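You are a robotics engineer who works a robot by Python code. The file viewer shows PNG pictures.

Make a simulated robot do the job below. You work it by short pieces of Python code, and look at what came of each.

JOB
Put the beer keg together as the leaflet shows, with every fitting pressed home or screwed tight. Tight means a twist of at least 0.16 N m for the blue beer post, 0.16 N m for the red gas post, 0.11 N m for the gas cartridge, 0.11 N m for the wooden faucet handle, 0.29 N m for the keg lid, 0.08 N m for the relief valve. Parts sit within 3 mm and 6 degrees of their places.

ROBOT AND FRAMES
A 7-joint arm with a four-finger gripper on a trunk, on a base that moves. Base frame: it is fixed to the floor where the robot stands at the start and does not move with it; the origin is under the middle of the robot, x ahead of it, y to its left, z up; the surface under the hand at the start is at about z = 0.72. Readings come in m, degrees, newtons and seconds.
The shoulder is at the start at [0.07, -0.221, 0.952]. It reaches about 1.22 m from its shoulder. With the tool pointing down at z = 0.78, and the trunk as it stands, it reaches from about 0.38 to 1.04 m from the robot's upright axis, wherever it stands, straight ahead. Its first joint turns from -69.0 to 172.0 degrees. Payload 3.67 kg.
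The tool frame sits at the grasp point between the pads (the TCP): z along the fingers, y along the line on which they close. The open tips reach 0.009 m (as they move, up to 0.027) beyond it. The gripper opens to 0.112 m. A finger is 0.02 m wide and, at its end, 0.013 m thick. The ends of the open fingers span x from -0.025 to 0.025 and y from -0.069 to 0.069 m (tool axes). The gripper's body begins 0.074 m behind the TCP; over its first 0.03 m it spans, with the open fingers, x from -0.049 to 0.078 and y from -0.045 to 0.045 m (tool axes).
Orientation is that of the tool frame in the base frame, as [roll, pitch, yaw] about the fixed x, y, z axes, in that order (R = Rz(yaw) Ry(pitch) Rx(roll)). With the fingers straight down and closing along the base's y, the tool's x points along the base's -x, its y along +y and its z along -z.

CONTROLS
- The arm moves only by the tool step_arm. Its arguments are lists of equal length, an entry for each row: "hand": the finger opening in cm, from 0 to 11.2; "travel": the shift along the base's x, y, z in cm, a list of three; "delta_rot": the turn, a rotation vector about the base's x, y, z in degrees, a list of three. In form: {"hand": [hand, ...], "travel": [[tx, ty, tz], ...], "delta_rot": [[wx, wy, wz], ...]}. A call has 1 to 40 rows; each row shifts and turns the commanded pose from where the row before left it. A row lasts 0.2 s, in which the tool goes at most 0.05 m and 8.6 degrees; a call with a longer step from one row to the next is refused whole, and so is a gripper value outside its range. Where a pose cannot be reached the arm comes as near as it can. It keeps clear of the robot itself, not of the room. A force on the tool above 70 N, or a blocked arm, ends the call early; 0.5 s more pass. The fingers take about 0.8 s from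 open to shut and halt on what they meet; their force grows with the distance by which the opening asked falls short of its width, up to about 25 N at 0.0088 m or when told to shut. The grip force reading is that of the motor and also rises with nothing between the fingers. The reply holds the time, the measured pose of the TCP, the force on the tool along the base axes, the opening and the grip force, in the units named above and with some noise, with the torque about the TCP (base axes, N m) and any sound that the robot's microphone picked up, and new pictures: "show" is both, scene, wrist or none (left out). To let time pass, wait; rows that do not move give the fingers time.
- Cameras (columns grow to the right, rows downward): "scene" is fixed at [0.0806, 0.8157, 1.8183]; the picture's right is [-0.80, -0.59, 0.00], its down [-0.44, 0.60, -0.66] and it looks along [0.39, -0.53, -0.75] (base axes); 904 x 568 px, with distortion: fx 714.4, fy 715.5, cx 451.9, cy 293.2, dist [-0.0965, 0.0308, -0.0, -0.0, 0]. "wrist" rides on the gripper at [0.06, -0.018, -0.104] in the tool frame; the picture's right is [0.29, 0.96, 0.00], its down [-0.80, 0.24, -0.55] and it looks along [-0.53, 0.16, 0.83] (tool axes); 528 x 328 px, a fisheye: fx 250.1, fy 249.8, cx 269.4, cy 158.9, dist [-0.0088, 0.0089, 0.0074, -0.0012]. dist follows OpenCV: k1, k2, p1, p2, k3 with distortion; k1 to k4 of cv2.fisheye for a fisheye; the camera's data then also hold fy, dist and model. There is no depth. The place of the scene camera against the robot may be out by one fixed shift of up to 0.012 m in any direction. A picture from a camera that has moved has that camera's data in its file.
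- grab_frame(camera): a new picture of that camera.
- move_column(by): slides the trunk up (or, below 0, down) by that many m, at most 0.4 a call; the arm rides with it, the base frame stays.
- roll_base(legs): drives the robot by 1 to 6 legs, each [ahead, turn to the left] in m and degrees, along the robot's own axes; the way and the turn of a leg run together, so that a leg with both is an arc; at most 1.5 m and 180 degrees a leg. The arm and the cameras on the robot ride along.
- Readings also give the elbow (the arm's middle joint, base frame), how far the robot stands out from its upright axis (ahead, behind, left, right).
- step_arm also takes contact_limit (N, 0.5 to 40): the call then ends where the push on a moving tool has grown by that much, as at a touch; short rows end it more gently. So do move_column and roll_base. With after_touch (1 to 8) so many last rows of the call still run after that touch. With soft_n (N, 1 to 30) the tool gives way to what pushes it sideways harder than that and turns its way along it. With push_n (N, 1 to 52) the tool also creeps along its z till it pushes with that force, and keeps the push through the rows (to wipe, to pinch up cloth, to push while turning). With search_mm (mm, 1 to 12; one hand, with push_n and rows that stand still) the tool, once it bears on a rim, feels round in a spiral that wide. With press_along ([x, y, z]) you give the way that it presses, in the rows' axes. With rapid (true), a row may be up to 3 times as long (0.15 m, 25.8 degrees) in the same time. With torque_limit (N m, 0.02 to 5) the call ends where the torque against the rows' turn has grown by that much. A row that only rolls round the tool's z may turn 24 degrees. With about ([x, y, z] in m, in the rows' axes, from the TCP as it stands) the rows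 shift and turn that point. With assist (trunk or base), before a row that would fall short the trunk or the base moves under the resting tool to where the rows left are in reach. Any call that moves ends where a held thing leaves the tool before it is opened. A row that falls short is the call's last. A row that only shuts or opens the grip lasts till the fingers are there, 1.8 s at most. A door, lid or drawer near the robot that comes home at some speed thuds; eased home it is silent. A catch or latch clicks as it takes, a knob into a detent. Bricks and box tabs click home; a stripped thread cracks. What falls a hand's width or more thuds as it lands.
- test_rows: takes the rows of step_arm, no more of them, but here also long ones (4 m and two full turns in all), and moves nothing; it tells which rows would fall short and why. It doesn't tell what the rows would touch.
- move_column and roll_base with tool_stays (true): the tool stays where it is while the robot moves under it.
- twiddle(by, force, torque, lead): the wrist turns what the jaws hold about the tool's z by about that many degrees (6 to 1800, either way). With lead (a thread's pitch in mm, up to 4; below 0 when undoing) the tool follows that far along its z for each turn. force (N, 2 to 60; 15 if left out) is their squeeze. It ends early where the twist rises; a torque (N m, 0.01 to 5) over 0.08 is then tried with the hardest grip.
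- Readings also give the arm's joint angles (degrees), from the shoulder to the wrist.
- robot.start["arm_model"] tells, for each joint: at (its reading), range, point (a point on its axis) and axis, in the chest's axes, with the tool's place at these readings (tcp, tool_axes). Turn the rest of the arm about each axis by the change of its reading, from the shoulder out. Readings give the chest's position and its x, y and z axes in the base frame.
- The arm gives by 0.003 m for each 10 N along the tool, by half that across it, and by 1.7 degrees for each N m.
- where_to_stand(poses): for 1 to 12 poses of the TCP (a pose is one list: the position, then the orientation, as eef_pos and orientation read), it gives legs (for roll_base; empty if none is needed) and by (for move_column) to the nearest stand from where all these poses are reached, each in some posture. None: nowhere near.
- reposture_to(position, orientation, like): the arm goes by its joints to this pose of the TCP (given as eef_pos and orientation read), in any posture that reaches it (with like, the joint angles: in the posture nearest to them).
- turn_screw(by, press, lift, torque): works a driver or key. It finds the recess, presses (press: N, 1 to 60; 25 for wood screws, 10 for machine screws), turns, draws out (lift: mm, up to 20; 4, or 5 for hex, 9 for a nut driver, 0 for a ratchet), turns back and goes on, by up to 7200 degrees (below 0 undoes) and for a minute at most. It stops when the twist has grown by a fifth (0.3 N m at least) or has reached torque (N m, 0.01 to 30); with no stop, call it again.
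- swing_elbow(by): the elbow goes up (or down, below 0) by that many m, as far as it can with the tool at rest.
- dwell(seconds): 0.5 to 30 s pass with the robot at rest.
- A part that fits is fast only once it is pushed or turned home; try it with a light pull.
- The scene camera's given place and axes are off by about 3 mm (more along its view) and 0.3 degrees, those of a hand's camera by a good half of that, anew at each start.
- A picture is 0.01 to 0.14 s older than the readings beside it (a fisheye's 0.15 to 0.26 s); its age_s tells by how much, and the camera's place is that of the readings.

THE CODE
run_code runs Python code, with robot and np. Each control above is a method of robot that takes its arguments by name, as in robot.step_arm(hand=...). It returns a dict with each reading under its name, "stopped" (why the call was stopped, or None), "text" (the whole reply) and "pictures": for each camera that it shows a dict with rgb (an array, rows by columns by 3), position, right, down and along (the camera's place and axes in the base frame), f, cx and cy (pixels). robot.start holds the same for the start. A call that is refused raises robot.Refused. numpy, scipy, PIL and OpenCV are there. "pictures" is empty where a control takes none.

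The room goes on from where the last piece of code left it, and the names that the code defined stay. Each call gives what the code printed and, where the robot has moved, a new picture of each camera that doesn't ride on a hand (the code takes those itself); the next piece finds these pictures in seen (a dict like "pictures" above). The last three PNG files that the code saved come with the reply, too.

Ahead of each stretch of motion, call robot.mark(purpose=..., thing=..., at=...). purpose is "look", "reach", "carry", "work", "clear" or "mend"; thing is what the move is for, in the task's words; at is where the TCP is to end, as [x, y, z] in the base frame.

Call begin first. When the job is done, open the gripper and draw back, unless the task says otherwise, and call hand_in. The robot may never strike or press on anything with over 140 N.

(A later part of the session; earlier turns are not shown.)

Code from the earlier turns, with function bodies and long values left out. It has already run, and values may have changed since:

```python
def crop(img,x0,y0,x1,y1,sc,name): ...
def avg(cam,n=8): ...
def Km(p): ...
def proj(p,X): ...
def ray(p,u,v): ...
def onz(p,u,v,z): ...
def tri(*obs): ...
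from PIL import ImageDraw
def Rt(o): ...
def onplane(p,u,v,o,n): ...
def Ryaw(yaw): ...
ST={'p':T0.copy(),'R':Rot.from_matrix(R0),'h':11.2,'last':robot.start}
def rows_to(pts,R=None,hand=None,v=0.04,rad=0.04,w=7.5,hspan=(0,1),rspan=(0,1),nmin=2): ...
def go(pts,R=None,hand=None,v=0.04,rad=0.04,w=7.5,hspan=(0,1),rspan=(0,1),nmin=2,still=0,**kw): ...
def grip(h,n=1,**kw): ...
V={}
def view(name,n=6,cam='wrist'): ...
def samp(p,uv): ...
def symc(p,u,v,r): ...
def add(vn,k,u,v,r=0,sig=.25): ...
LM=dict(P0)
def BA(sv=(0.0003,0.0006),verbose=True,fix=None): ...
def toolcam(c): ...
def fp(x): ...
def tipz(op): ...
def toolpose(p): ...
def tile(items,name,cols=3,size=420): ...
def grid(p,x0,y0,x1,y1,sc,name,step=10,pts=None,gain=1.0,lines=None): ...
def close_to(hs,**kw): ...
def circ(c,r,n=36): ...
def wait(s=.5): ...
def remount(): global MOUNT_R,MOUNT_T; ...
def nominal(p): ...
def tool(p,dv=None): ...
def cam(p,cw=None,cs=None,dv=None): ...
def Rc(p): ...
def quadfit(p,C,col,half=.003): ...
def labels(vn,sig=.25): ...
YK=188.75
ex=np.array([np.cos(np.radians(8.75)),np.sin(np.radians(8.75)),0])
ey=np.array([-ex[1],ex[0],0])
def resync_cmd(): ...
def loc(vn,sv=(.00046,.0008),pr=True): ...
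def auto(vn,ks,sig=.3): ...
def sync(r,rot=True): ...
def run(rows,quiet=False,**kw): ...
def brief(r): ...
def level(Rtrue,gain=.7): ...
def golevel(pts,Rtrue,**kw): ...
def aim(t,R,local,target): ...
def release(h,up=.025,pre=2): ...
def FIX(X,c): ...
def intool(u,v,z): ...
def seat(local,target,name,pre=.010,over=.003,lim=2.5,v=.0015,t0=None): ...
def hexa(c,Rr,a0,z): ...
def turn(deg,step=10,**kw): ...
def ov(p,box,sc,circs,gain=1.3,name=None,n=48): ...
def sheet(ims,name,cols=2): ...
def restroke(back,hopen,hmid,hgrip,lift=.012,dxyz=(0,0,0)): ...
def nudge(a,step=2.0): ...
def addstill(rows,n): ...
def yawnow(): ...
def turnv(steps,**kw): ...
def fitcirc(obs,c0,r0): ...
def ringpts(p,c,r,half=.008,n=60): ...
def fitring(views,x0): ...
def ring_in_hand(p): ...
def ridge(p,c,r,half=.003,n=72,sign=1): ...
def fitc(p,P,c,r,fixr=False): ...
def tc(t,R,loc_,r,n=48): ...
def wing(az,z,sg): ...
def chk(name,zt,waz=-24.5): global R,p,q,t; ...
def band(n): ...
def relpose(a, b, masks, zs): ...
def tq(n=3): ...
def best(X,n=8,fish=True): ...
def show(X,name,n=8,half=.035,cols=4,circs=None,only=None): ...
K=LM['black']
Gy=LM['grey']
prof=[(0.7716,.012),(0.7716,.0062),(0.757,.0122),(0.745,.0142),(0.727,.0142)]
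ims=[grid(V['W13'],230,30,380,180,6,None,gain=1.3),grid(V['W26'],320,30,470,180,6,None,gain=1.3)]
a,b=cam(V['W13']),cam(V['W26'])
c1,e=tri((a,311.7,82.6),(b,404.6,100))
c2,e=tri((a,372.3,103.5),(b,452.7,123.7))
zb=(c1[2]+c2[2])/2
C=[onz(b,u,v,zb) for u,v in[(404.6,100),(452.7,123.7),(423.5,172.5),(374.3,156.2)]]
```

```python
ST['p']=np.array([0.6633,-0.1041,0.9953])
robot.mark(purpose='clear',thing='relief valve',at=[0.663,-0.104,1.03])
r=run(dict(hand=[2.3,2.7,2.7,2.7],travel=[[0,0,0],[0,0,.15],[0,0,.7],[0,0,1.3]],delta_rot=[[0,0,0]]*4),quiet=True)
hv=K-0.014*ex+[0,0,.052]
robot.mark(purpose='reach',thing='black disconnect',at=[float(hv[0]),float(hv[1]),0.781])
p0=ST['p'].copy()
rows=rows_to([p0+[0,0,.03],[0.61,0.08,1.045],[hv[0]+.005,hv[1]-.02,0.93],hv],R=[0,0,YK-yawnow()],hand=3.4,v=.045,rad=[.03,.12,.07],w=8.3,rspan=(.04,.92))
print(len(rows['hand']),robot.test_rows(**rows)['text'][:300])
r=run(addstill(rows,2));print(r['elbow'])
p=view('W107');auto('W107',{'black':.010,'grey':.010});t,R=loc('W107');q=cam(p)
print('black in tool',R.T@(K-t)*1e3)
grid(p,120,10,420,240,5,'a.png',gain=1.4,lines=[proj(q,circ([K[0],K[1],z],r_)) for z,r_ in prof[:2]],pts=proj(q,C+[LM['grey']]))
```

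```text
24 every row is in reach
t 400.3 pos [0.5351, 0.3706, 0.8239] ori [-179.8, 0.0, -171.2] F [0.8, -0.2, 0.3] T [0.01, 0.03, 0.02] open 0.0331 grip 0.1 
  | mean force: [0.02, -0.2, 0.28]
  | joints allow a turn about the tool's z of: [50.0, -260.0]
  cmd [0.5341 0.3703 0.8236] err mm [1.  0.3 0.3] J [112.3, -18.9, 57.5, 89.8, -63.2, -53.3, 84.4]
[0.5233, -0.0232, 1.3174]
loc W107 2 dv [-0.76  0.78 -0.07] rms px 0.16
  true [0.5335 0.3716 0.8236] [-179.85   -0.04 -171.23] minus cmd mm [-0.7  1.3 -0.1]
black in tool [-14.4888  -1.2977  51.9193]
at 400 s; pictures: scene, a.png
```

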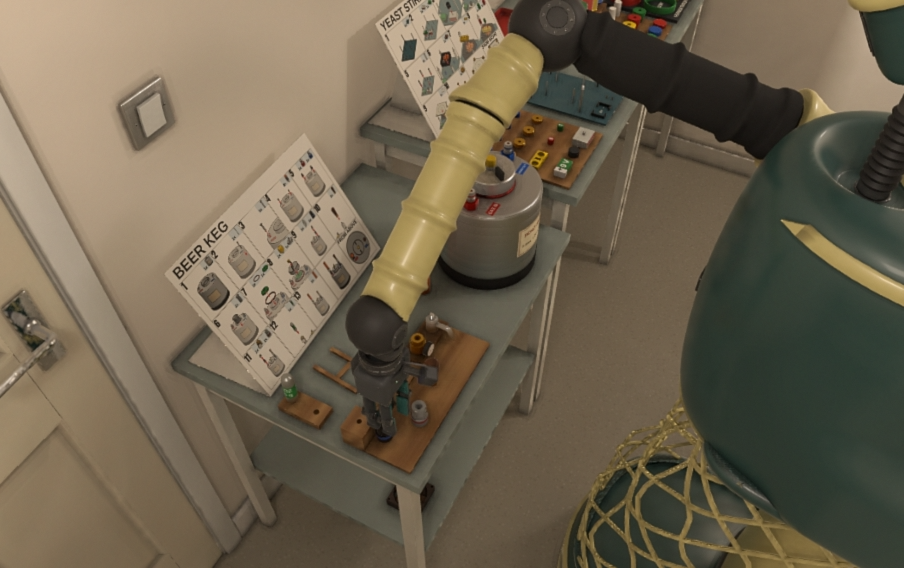

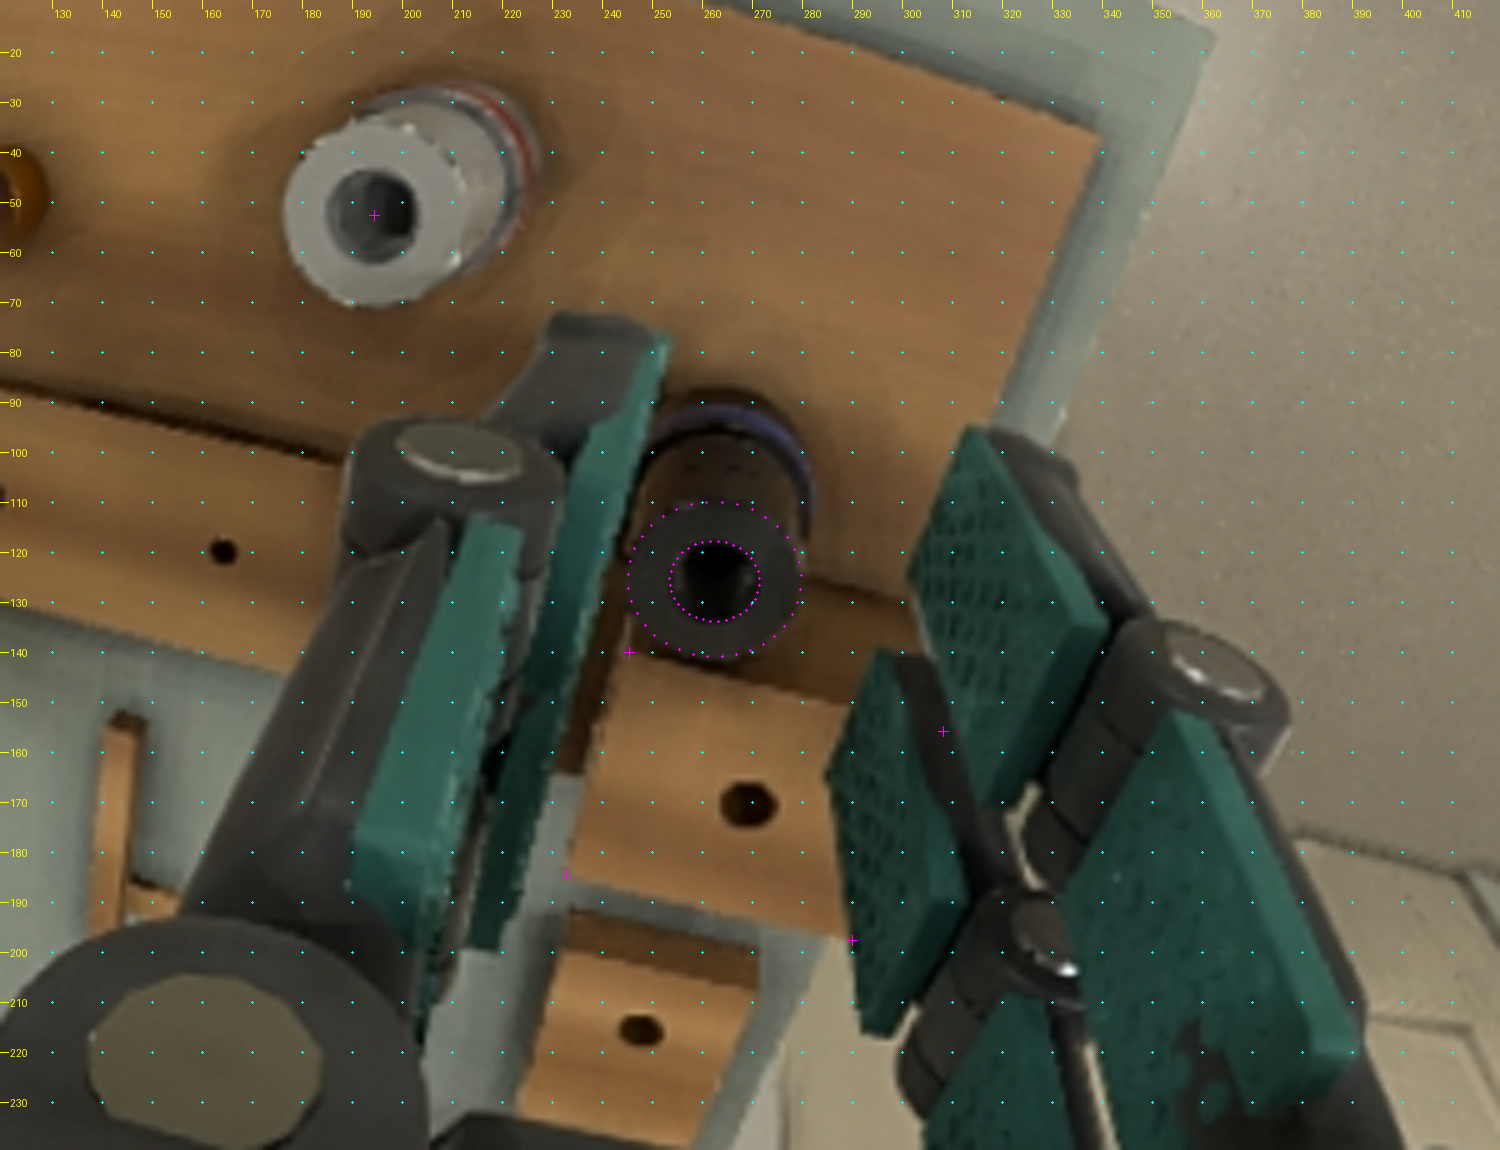

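```python
d=aim(t,R,[-.0145,0,.009],K);p0=ST['p'].copy()
r=go([p0+[d[0],d[1],-.02],p0+d],v=.016,rad=.01,still=1)
r=close_to([2.6,1.4,1.4])
p=view('W108');auto('W108',{'grey':.010});t,R=loc('W108');q=cam(p)
print('black in tool',R.T@(K-t)*1e3)
grid(p,180,60,380,240,6,'a.png',gain=1.8,lines=[proj(q,circ([K[0],K[1],z],r_)) for z,r_ in prof])
```

```text
t 401.8 pos [0.5336, 0.3699, 0.7811] ori [-179.9, 0.0, -171.1] F [0.4, -0.5, -1.0] T [-0.01, 0.03, 0.03] open 0.0331 grip 0.1 
  | joints allow a turn about the tool's z of: [90.0, -260.0]
  cmd [0.5343 0.3689 0.7807] err mm [-0.7  1.   0.4] J [104.6, -17.3, 59.3, 88.7, -72.2, -56.5, 87.7]
t 403.0 pos [0.5334, 0.3706, 0.7812] ori [-179.9, 0.1, -171.1] F [-0.3, 0.0, -0.3] T [0.01, 0.01, -0.02] open 0.0252 grip 24.6 
  | mean force: [-0.06, 0.04, 0.52]
  | joints allow a turn about the tool's z of: [90.0, -260.0]
  cmd [0.5343 0.3689 0.7807] err mm [-0.9  1.7  0.5] J [104.7, -17.2, 59.2, 88.8, -72.2, -56.4, 87.8]
loc W108 1 dv [-0.27 -0.86  0.07] rms px 0.13
  true [0.533  0.3686 0.7818] [-179.94    0.01 -171.09] minus cmd mm [-1.3 -0.2  1.1]
black in tool [-15.3158   1.4036  10.1812]
at 403 s; pictures: scene, a.png
```

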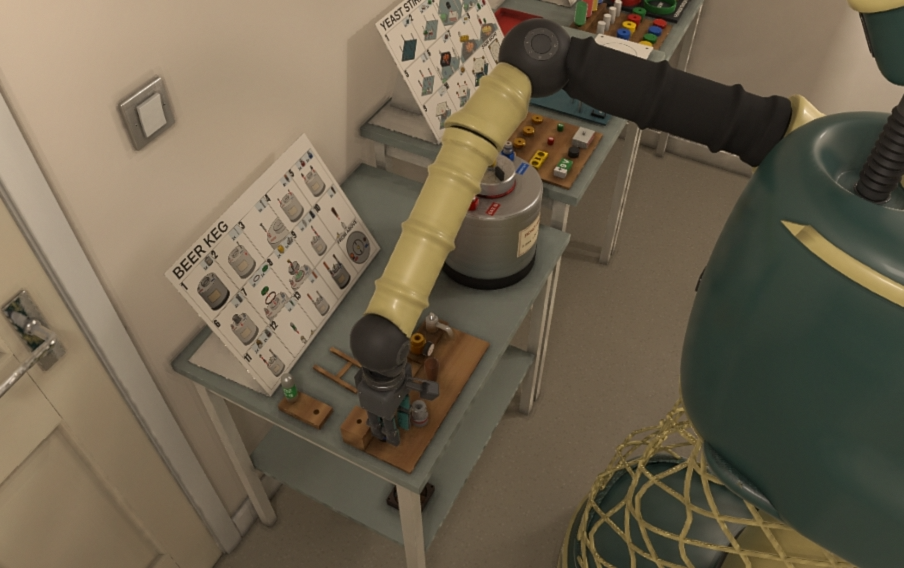

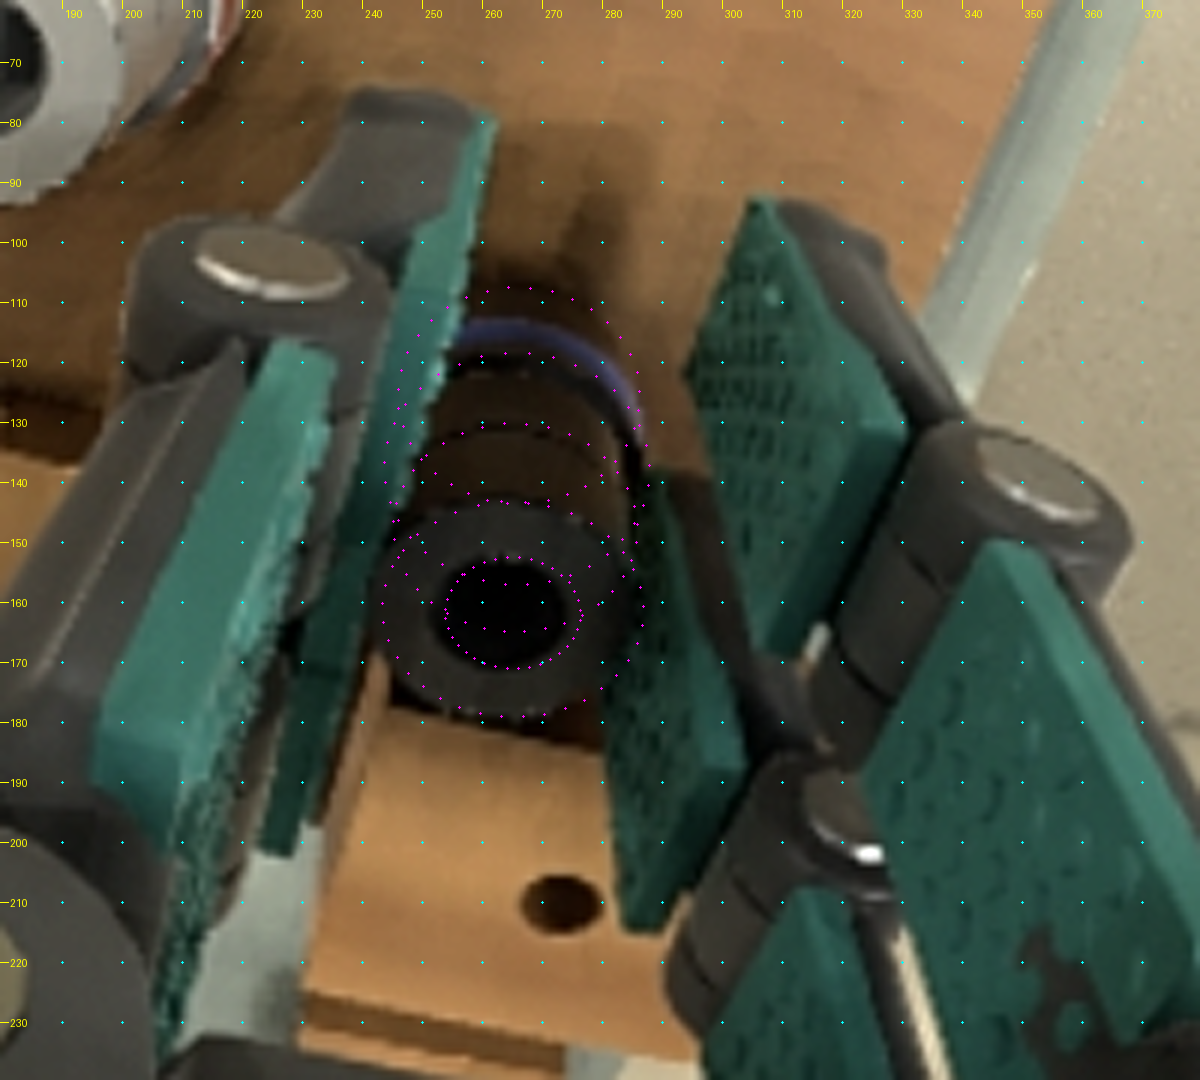

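```python
BT=LM['bluetop'];RT=LM['redtop']
locK=np.array([-.0153,0.0002,.0548])
hv=BT-0.0153*ex+[0,0,.0548+.016]
robot.mark(purpose='carry',thing='black disconnect',at=[float(hv[0]),float(hv[1]),0.99])
p0=ST['p'].copy()
rows=rows_to([p0+[-.003,0,.08],[0.57,0.22,1.03],[0.635,-0.08,1.075],hv+[0,0,.035],hv],v=.045,rad=[.035,.12,.08,.025])
print(len(rows['hand']),robot.test_rows(**rows)['text'][:300])
r=run(addstill(rows,2));print(r['elbow'])
p=view('W109');print(labels('W109'));auto('W109',{'redtop':.007});t,R=loc('W109');q=cam(p)
print('post in tool',R.T@(BT-t)*1e3)
def discl(t,R,x,y,z): return [proj(q,tc(t,R,[x,y,z+0.7716-zz],r_)) for zz,r_ in prof]
grid(p,150,10,400,230,5,'a.png',gain=1.5,lines=discl(t,R,-.0153,.0002,.0102)[:1]+discl(t,R,-.0153,.0002,.0102)[3:]+[proj(q,circ(BT,.0085))],pts=proj(q,[LM[k] for k in('B0','B1','B2','B3','G0','G1','G2','G3')]))
```

```text
19 every row is in reach
t 407.5 pos [0.6601, -0.188, 1.0291] ori [-179.9, 0.0, -171.1] F [-0.2, 0.4, 0.1] T [0.0, 0.02, 0.03] open 0.0252 grip 24.9 
  | mean force: [0.59, -0.09, -0.72]
  | joints allow a turn about the tool's z of: [190.0, -220.0]
  cmd [ 0.6605 -0.1876  1.029 ] err mm [-0.4 -0.4  0.1] J [124.5, 46.2, 58.5, 115.0, -70.8, -76.3, 51.0]
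[0.396, -0.5767, 1.3572]
8
loc W109 9 dv [ 0.92 -0.37  0.48] rms px 0.14
  true [ 0.6613 -0.1882  1.0297] [-179.89   -0.04 -171.11] minus cmd mm [ 0.8 -0.6  0.7]
post in tool [-14.6233   0.8313  71.4744]
at 407 s; pictures: scene, a.png
```

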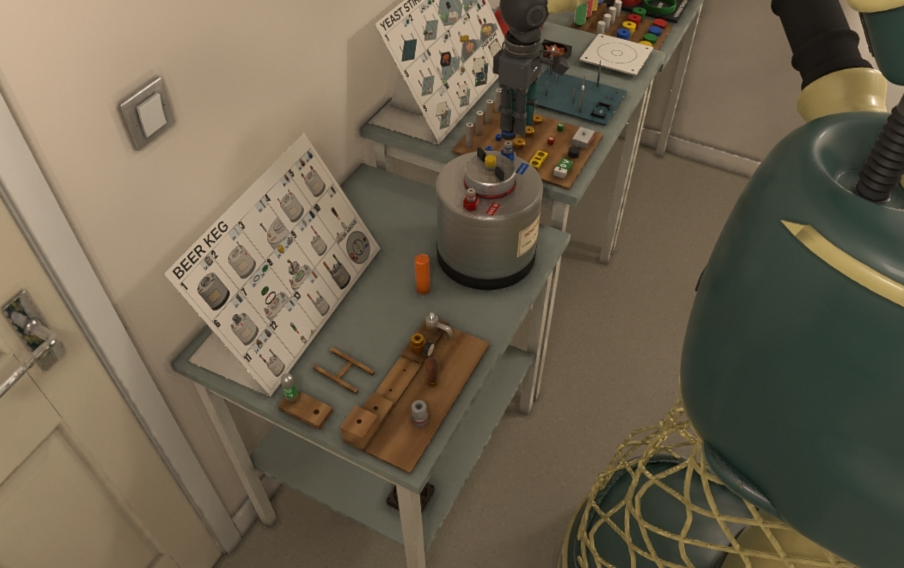

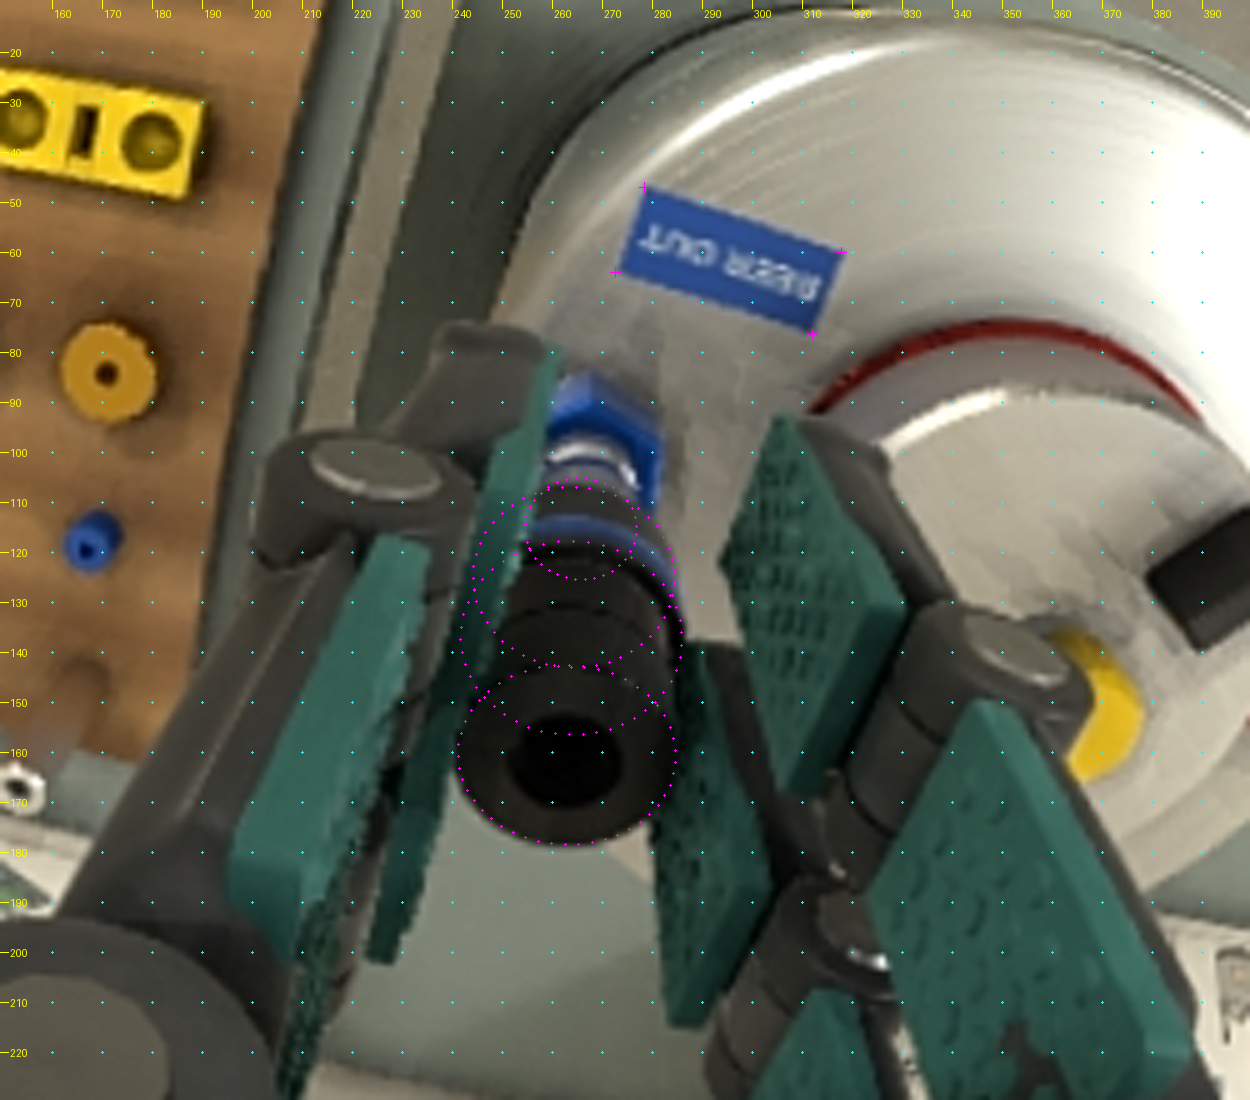

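```python
t,R=seat(locK,BT,'W110',pre=.004,over=.024,lim=4,v=.003,t0=(t,R))
p=V['W110b'];q=cam(p)
grid(p,190,50,350,200,7,'a.png',gain=1.8,lines=discl(t,R,-.0153,.0002,.0102)[:1]+discl(t,R,-.0153,.0002,.0102)[3:])
print('bottom z',(t+R@locK)[2])
```

```text
loc W110 8 dv [ 0.36 -0.51  2.12] rms px 0.17
  true [ 0.66   -0.1878  1.0186] [-179.94   -0.01 -171.1 ] minus cmd mm [ 0.2 -0.7  2.3]
offset mm [ 0.5688  0.0416 -5.618 ]
t 410.2 pos [0.6602, -0.1876, 1.0039] ori [180.0, 0.0, -171.1] F [-0.5, 0.7, -1.8] T [0.05, 0.05, 0.03] open 0.0252 grip 24.8 STOP
  | joints allow a turn about the tool's z of: [200.0, -220.0]
  | stopped in row 7: the force on the tool changed by as much as was asked; the commanded pose now lies on the row's line, as far along as the tool got
  cmd [ 0.6603 -0.1871  1.0039] err mm [-0.1 -0.5  0. ] J [122.5, 46.3, 57.9, 115.6, -72.8, -74.5, 51.8]
loc W110b 8 dv [0.2  0.19 0.61] rms px 0.16
  true [ 0.6604 -0.1873  1.0052] [ 179.98   -0.08 -171.06] minus cmd mm [ 0.1 -0.3  1.3]
target in tool mm [-15.4535  -0.3339  46.9327]
bottom z 0.9503330969793746
at 410 s; pictures: scene, a.png
```

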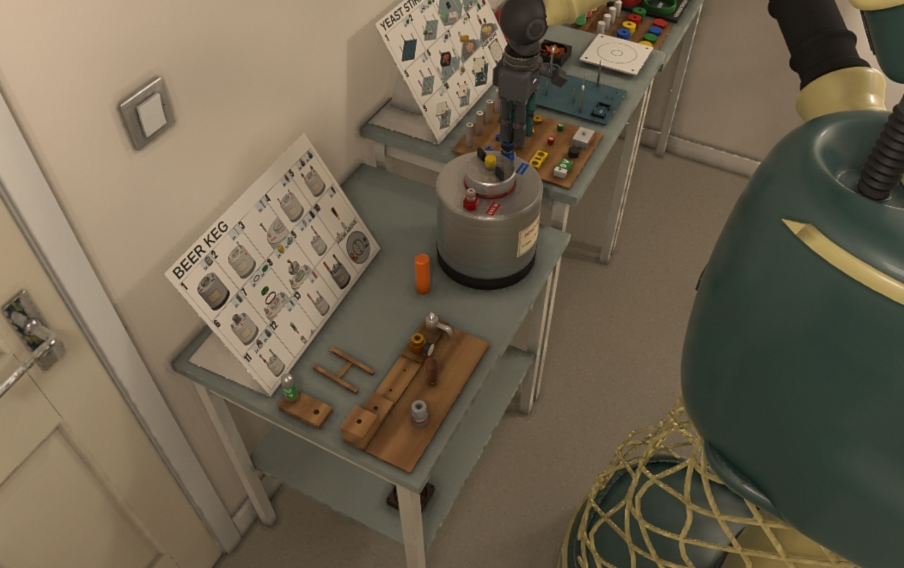

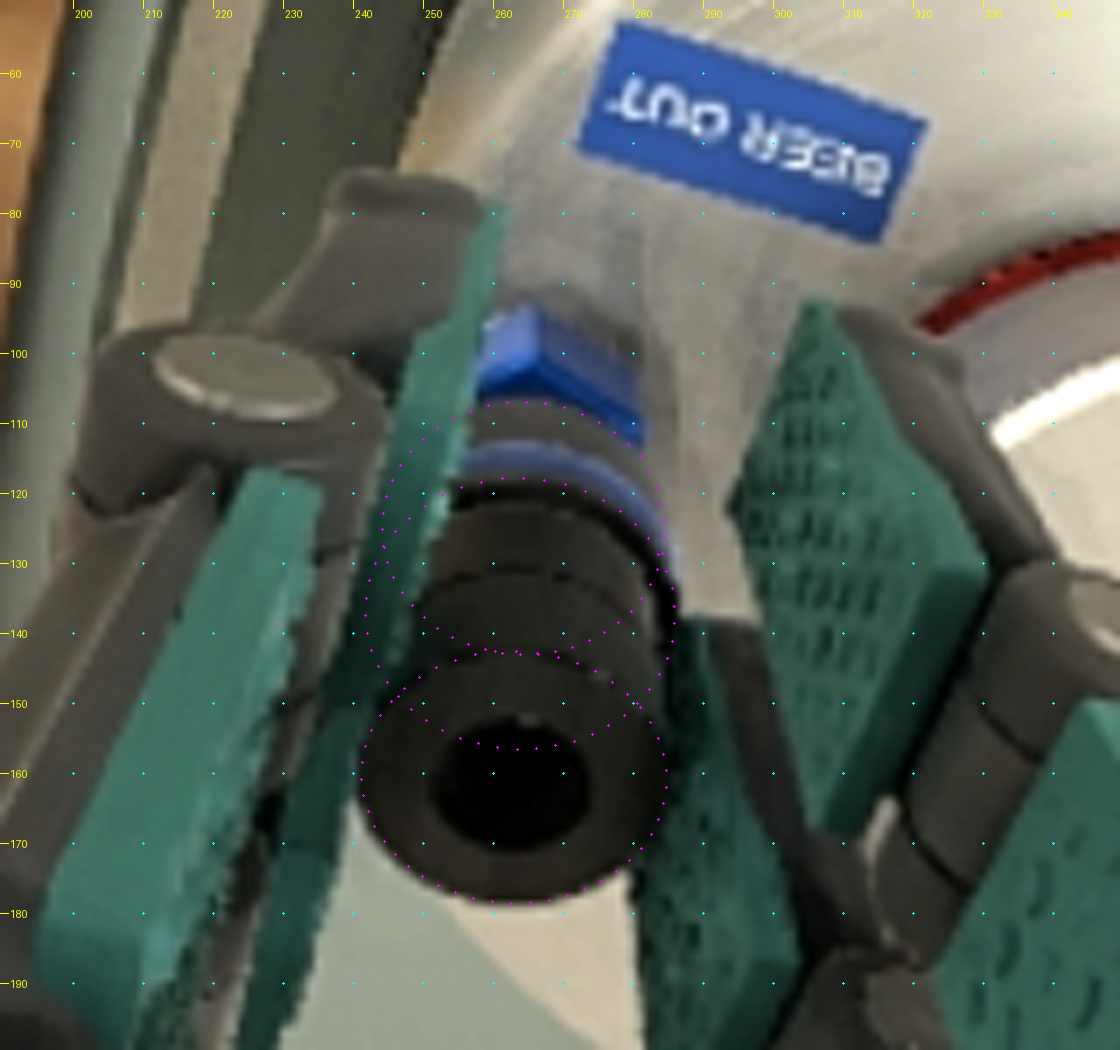

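```python
robot.mark(purpose='work',thing='black disconnect',at=[0.6603,-0.1873,0.991])
r=go(ST['p']+[0,0,-.022],v=.0018,contact_limit=22)
p=view('W111');labels('W111');t,R=loc('W111');q=cam(p)
grid(p,190,50,350,200,7,'a.png',gain=1.8,lines=discl(t,R,-.0153,.0002,.0102)[:1]+discl(t,R,-.0153,.0002,.0102)[3:])
print('bottom z',(t+R@locK)[2])
```

```text
t 413.6 pos [0.6601, -0.188, 0.9934] ori [179.9, 0.4, -171.2] F [0.6, 1.0, 0.3] T [0.02, 0.07, 0.03] open 0.0252 grip 24.7 STOP
  | joints allow a turn about the tool's z of: [200.0, -220.0]
  | heard: snap
  | stopped in row 14: the force on the tool changed by as much as was asked; the commanded pose now lies on the row's line, as far along as the tool got
  cmd [ 0.6603 -0.1871  0.9934] err mm [-0.2 -0.9 -0. ] J [122.2, 46.2, 56.8, 116.0, -73.8, -73.0, 52.1]
loc W111 8 dv [0.25 0.31 0.51] rms px 0.19
  true [ 0.66   -0.1876  0.9939] [ 179.89    0.33 -171.1 ] minus cmd mm [-0.3 -0.5  0.5]
bottom z 0.9392292957431682
at 414 s; pictures: scene, a.png
```

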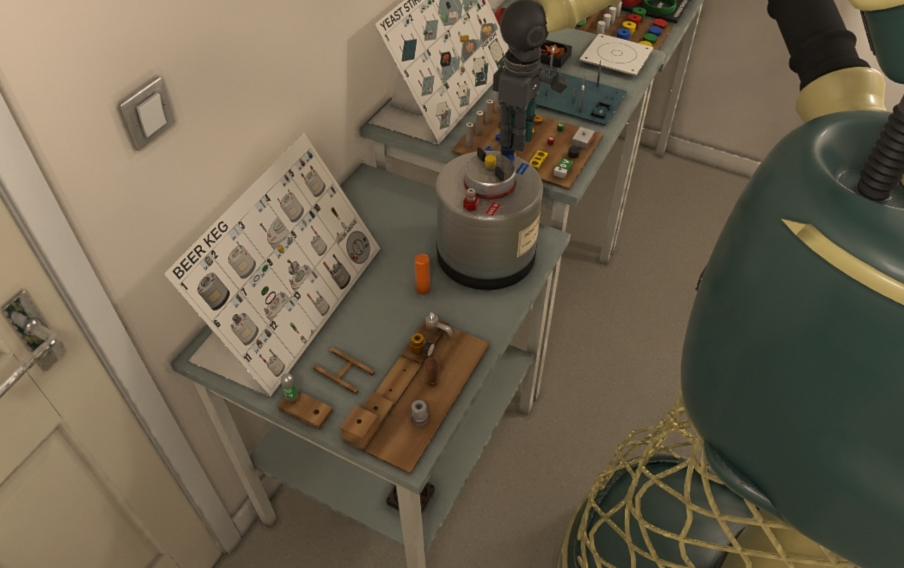

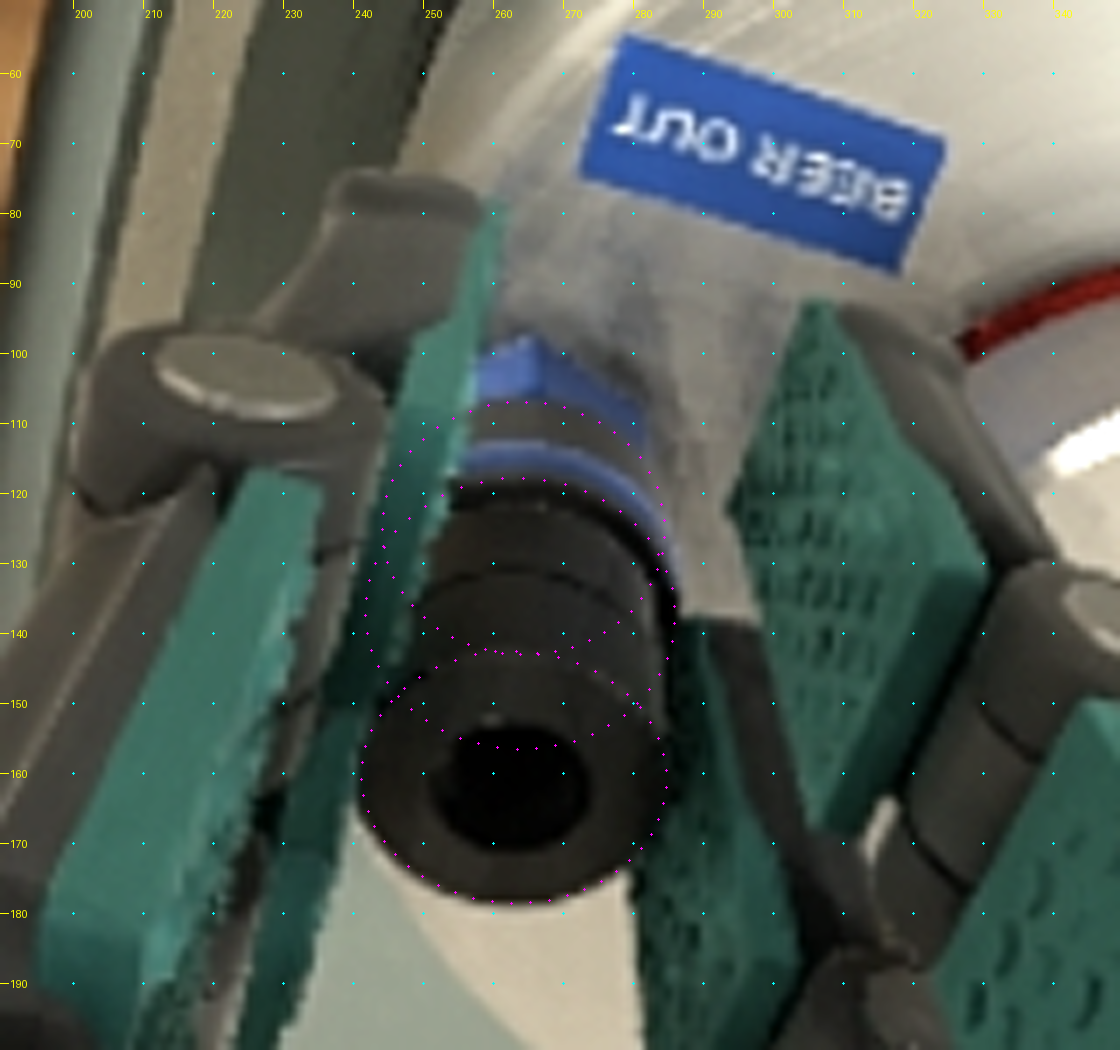

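```python
KT=np.array([BT[0],BT[1],0.9837]);LM['ktop']=KT
Fa=LM['faucet']
show(Fa+[-.015,0,-.02],'a.png',n=8,half=.05)
s=view('S111',cam='scene');uv=proj(cam(s),Fa)[0]
grid(s,int(uv[0])-35,int(uv[1])-15,int(uv[0])+35,int(uv[1])+75,12,'b.png',gain=1.4)
```

```text
at 414 s; pictures: a.png, b.png
```

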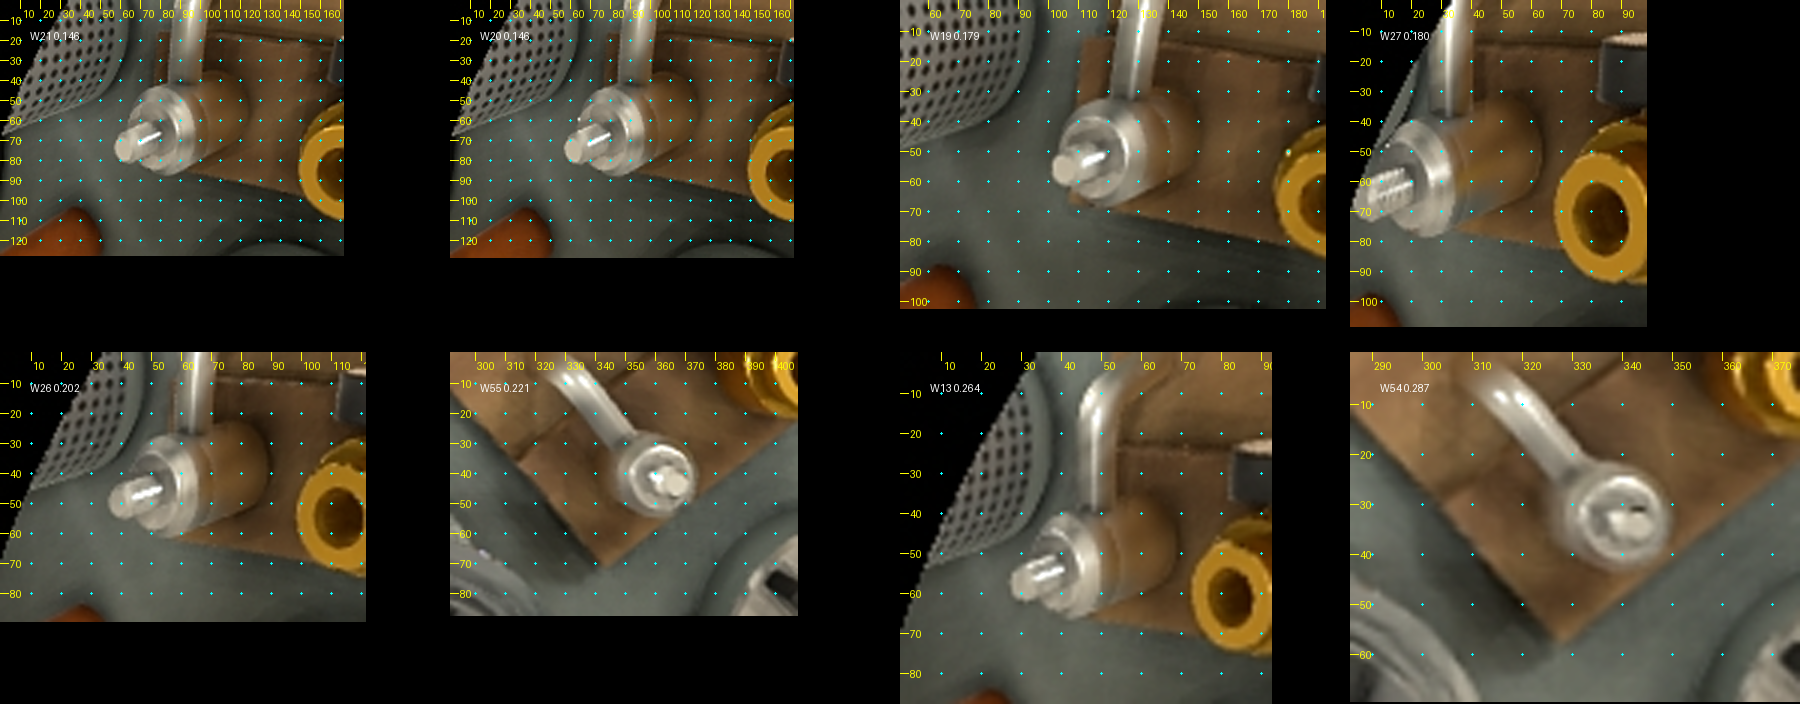

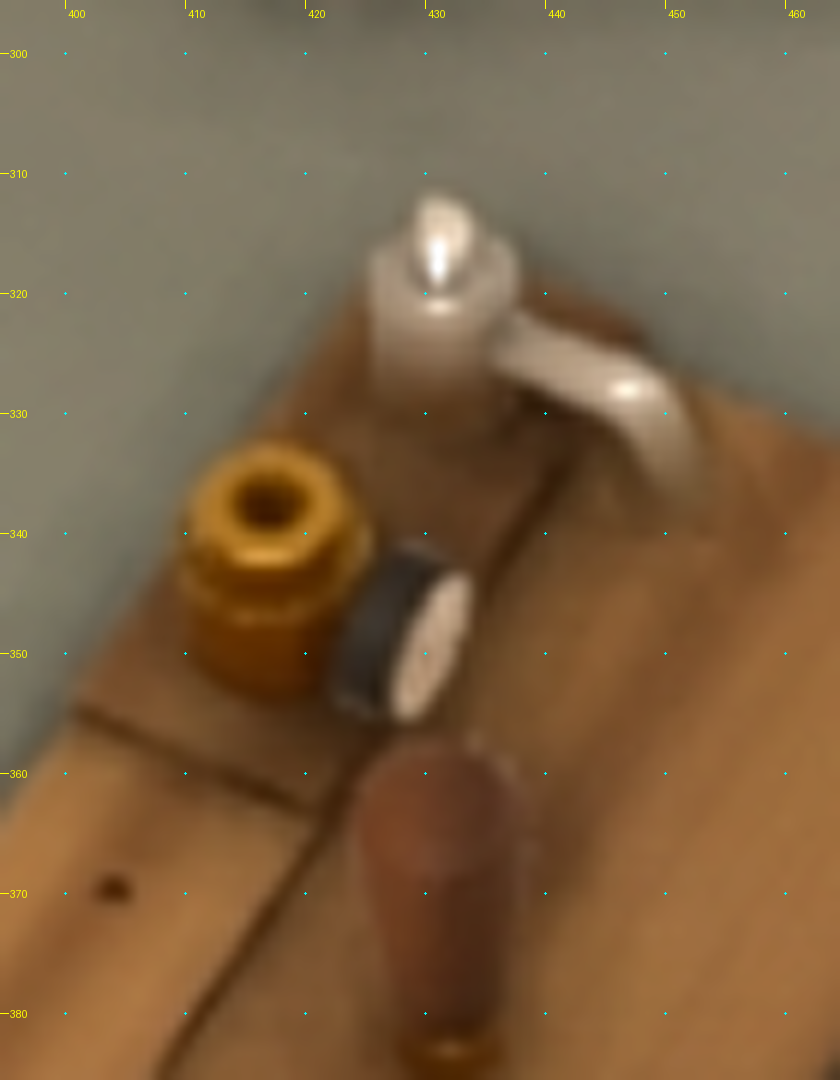

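```python
obs=[('W20',62.3,74.7),('W19',105.2,55.6),('W26',40,49.2),('W55',367,43),('W13',30.2,58),('W54',342,33.8)]
F,e=tri(*[(cam(V[k]),u,v) for k,u,v in obs]);print(F,e)
fprof=[(F[2],.004),(F[2]-.013,.008),(F[2]-.016,.0115),(F[2]-.043,.0115)]
def spout(c,az,z,r0=.012,r1=.04):
    e_=np.array([np.cos(np.radians(az)),np.sin(np.radians(az)),0]);return np.array([[c[0],c[1],z]+e_*s_ for s_ in np.linspace(r0,r1,10)])
show(F+[-.005,0,-.02],'a.png',only=['W20','W19','W27','W26','W55','W13','W54','S111'],half=.04,circs=[circ([F[0],F[1],z],r_) for z,r_ in fprof]+[spout(F,YK,F[2]-.025)])
```

```text
[0.6219 0.1394 0.7794] [array([-0.4, -1.2]), array([ 0.2, -0.3]), array([0.3, 0.5]), array([-0.5,  0.3]), array([-0.2, -0.4]), array([0.9, 0.3])]
at 414 s; pictures: a.png
```

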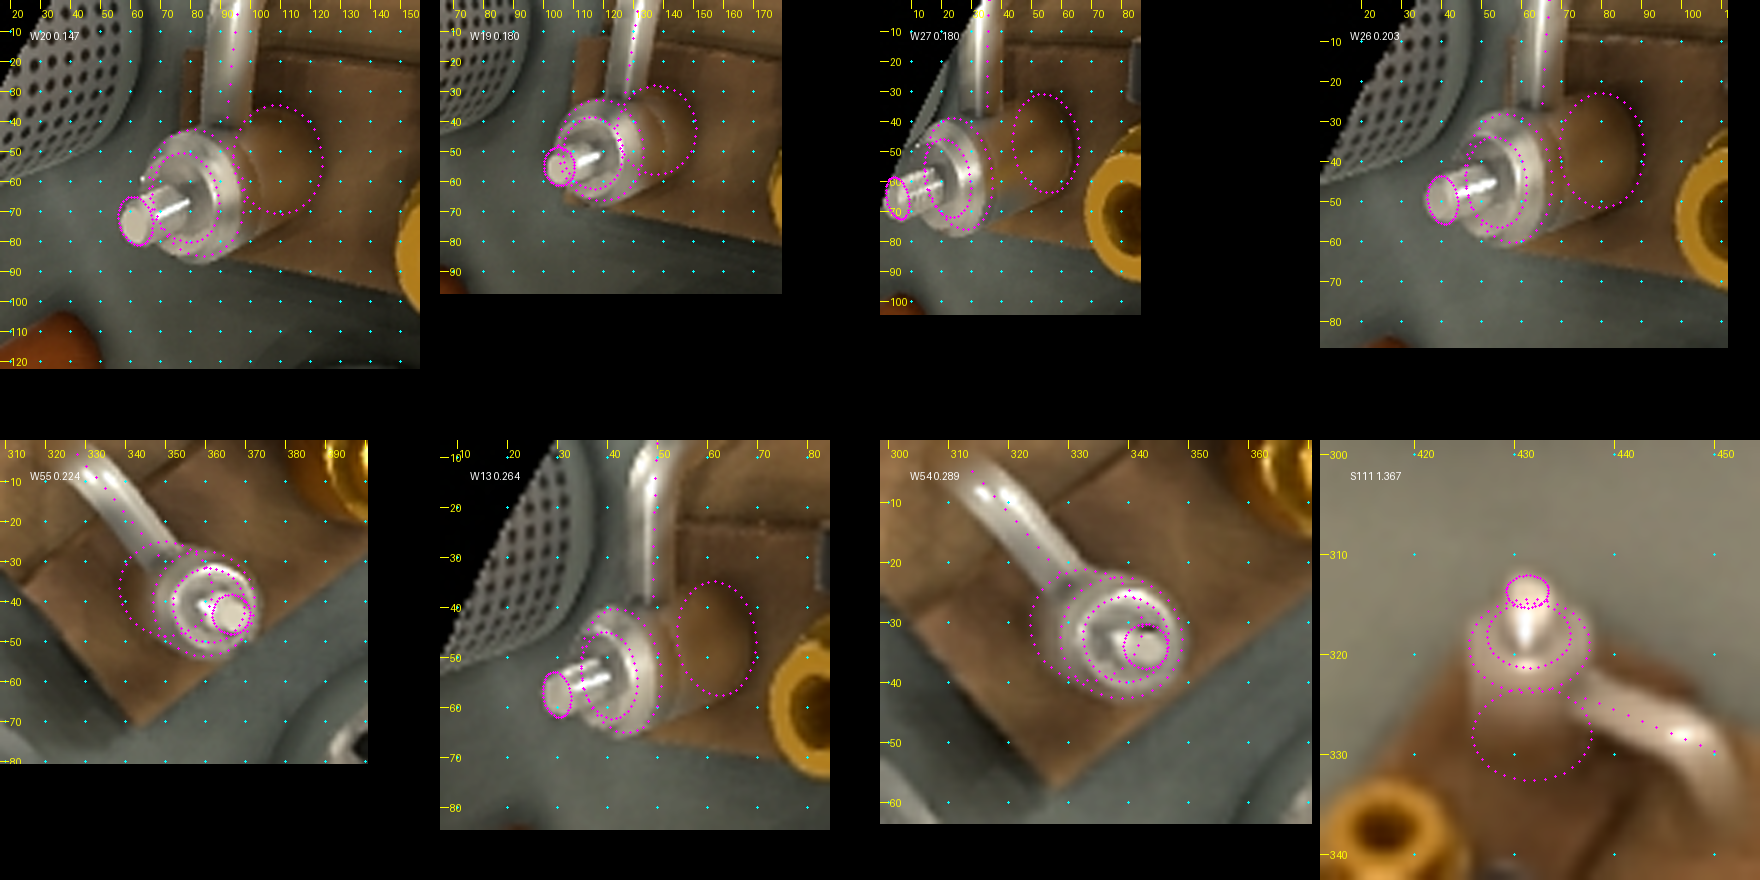

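```python
LM['faucet']=F
robot.mark(purpose='clear',thing='black disconnect',at=[0.66,-0.187,1.03])
r=run(dict(hand=[2.9,3.3,3.3,3.3],travel=[[0,0,0],[0,0,.1],[0,0,.6],[0,0,1.3]],delta_rot=[[0,0,0]]*4),quiet=True)
hv=F+[0,0,.048]
robot.mark(purpose='reach',thing='faucet',at=[float(F[0]),float(F[1]),0.772])
p0=ST['p'].copy()
rows=rows_to([p0+[0,0,.035],[0.625,0.06,1.04],[hv[0],hv[1],0.93],hv],hand=3.2,v=.045,rad=[.03,.08,.06])
print(len(rows['hand']),robot.test_rows(**rows)['text'][:300])
r=run(addstill(rows,2));print(r['elbow'])
p=view('W112');auto('W112',{'reg':.009,'faucet':.004});t,R=loc('W112');q=cam(p)
print('faucet in tool',R.T@(F-t)*1e3)
grid(p,190,0,400,170,7,'a.png',gain=1.3,lines=[proj(q,circ([F[0],F[1],z],r_)) for z,r_ in fprof]+[proj(q,spout(F,YK,F[2]-.025))],pts=proj(q,[LM['reg']]))
```

```text
14 every row is in reach
t 418.7 pos [0.6225, 0.14, 0.8264] ori [180.0, -0.1, -171.2] F [0.9, 0.1, 0.0] T [0.0, 0.02, 0.02] open 0.0325 grip 0.0 
  | mean force: [0.18, 0.37, 0.23]
  | joints allow a turn about the tool's z of: [130.0, -250.0]
  cmd [0.6219 0.1394 0.8274] err mm [ 0.6  0.6 -1. ] J [107.9, 8.6, 57.5, 104.9, -78.1, -57.6, 78.7]
[0.5684, -0.2694, 1.2997]
no reg [342.5322 127.4854] [334.5076 149.6449]
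loc W112 1 dv [-0.45 -0.29 -0.21] rms px 0.14
  true [0.6214 0.1393 0.8266] [ 179.92   -0.14 -171.2 ] minus cmd mm [-0.5 -0.2 -0.8]
faucet in tool [-0.6026  0.0203 47.2293]
at 419 s; pictures: scene, a.png
```

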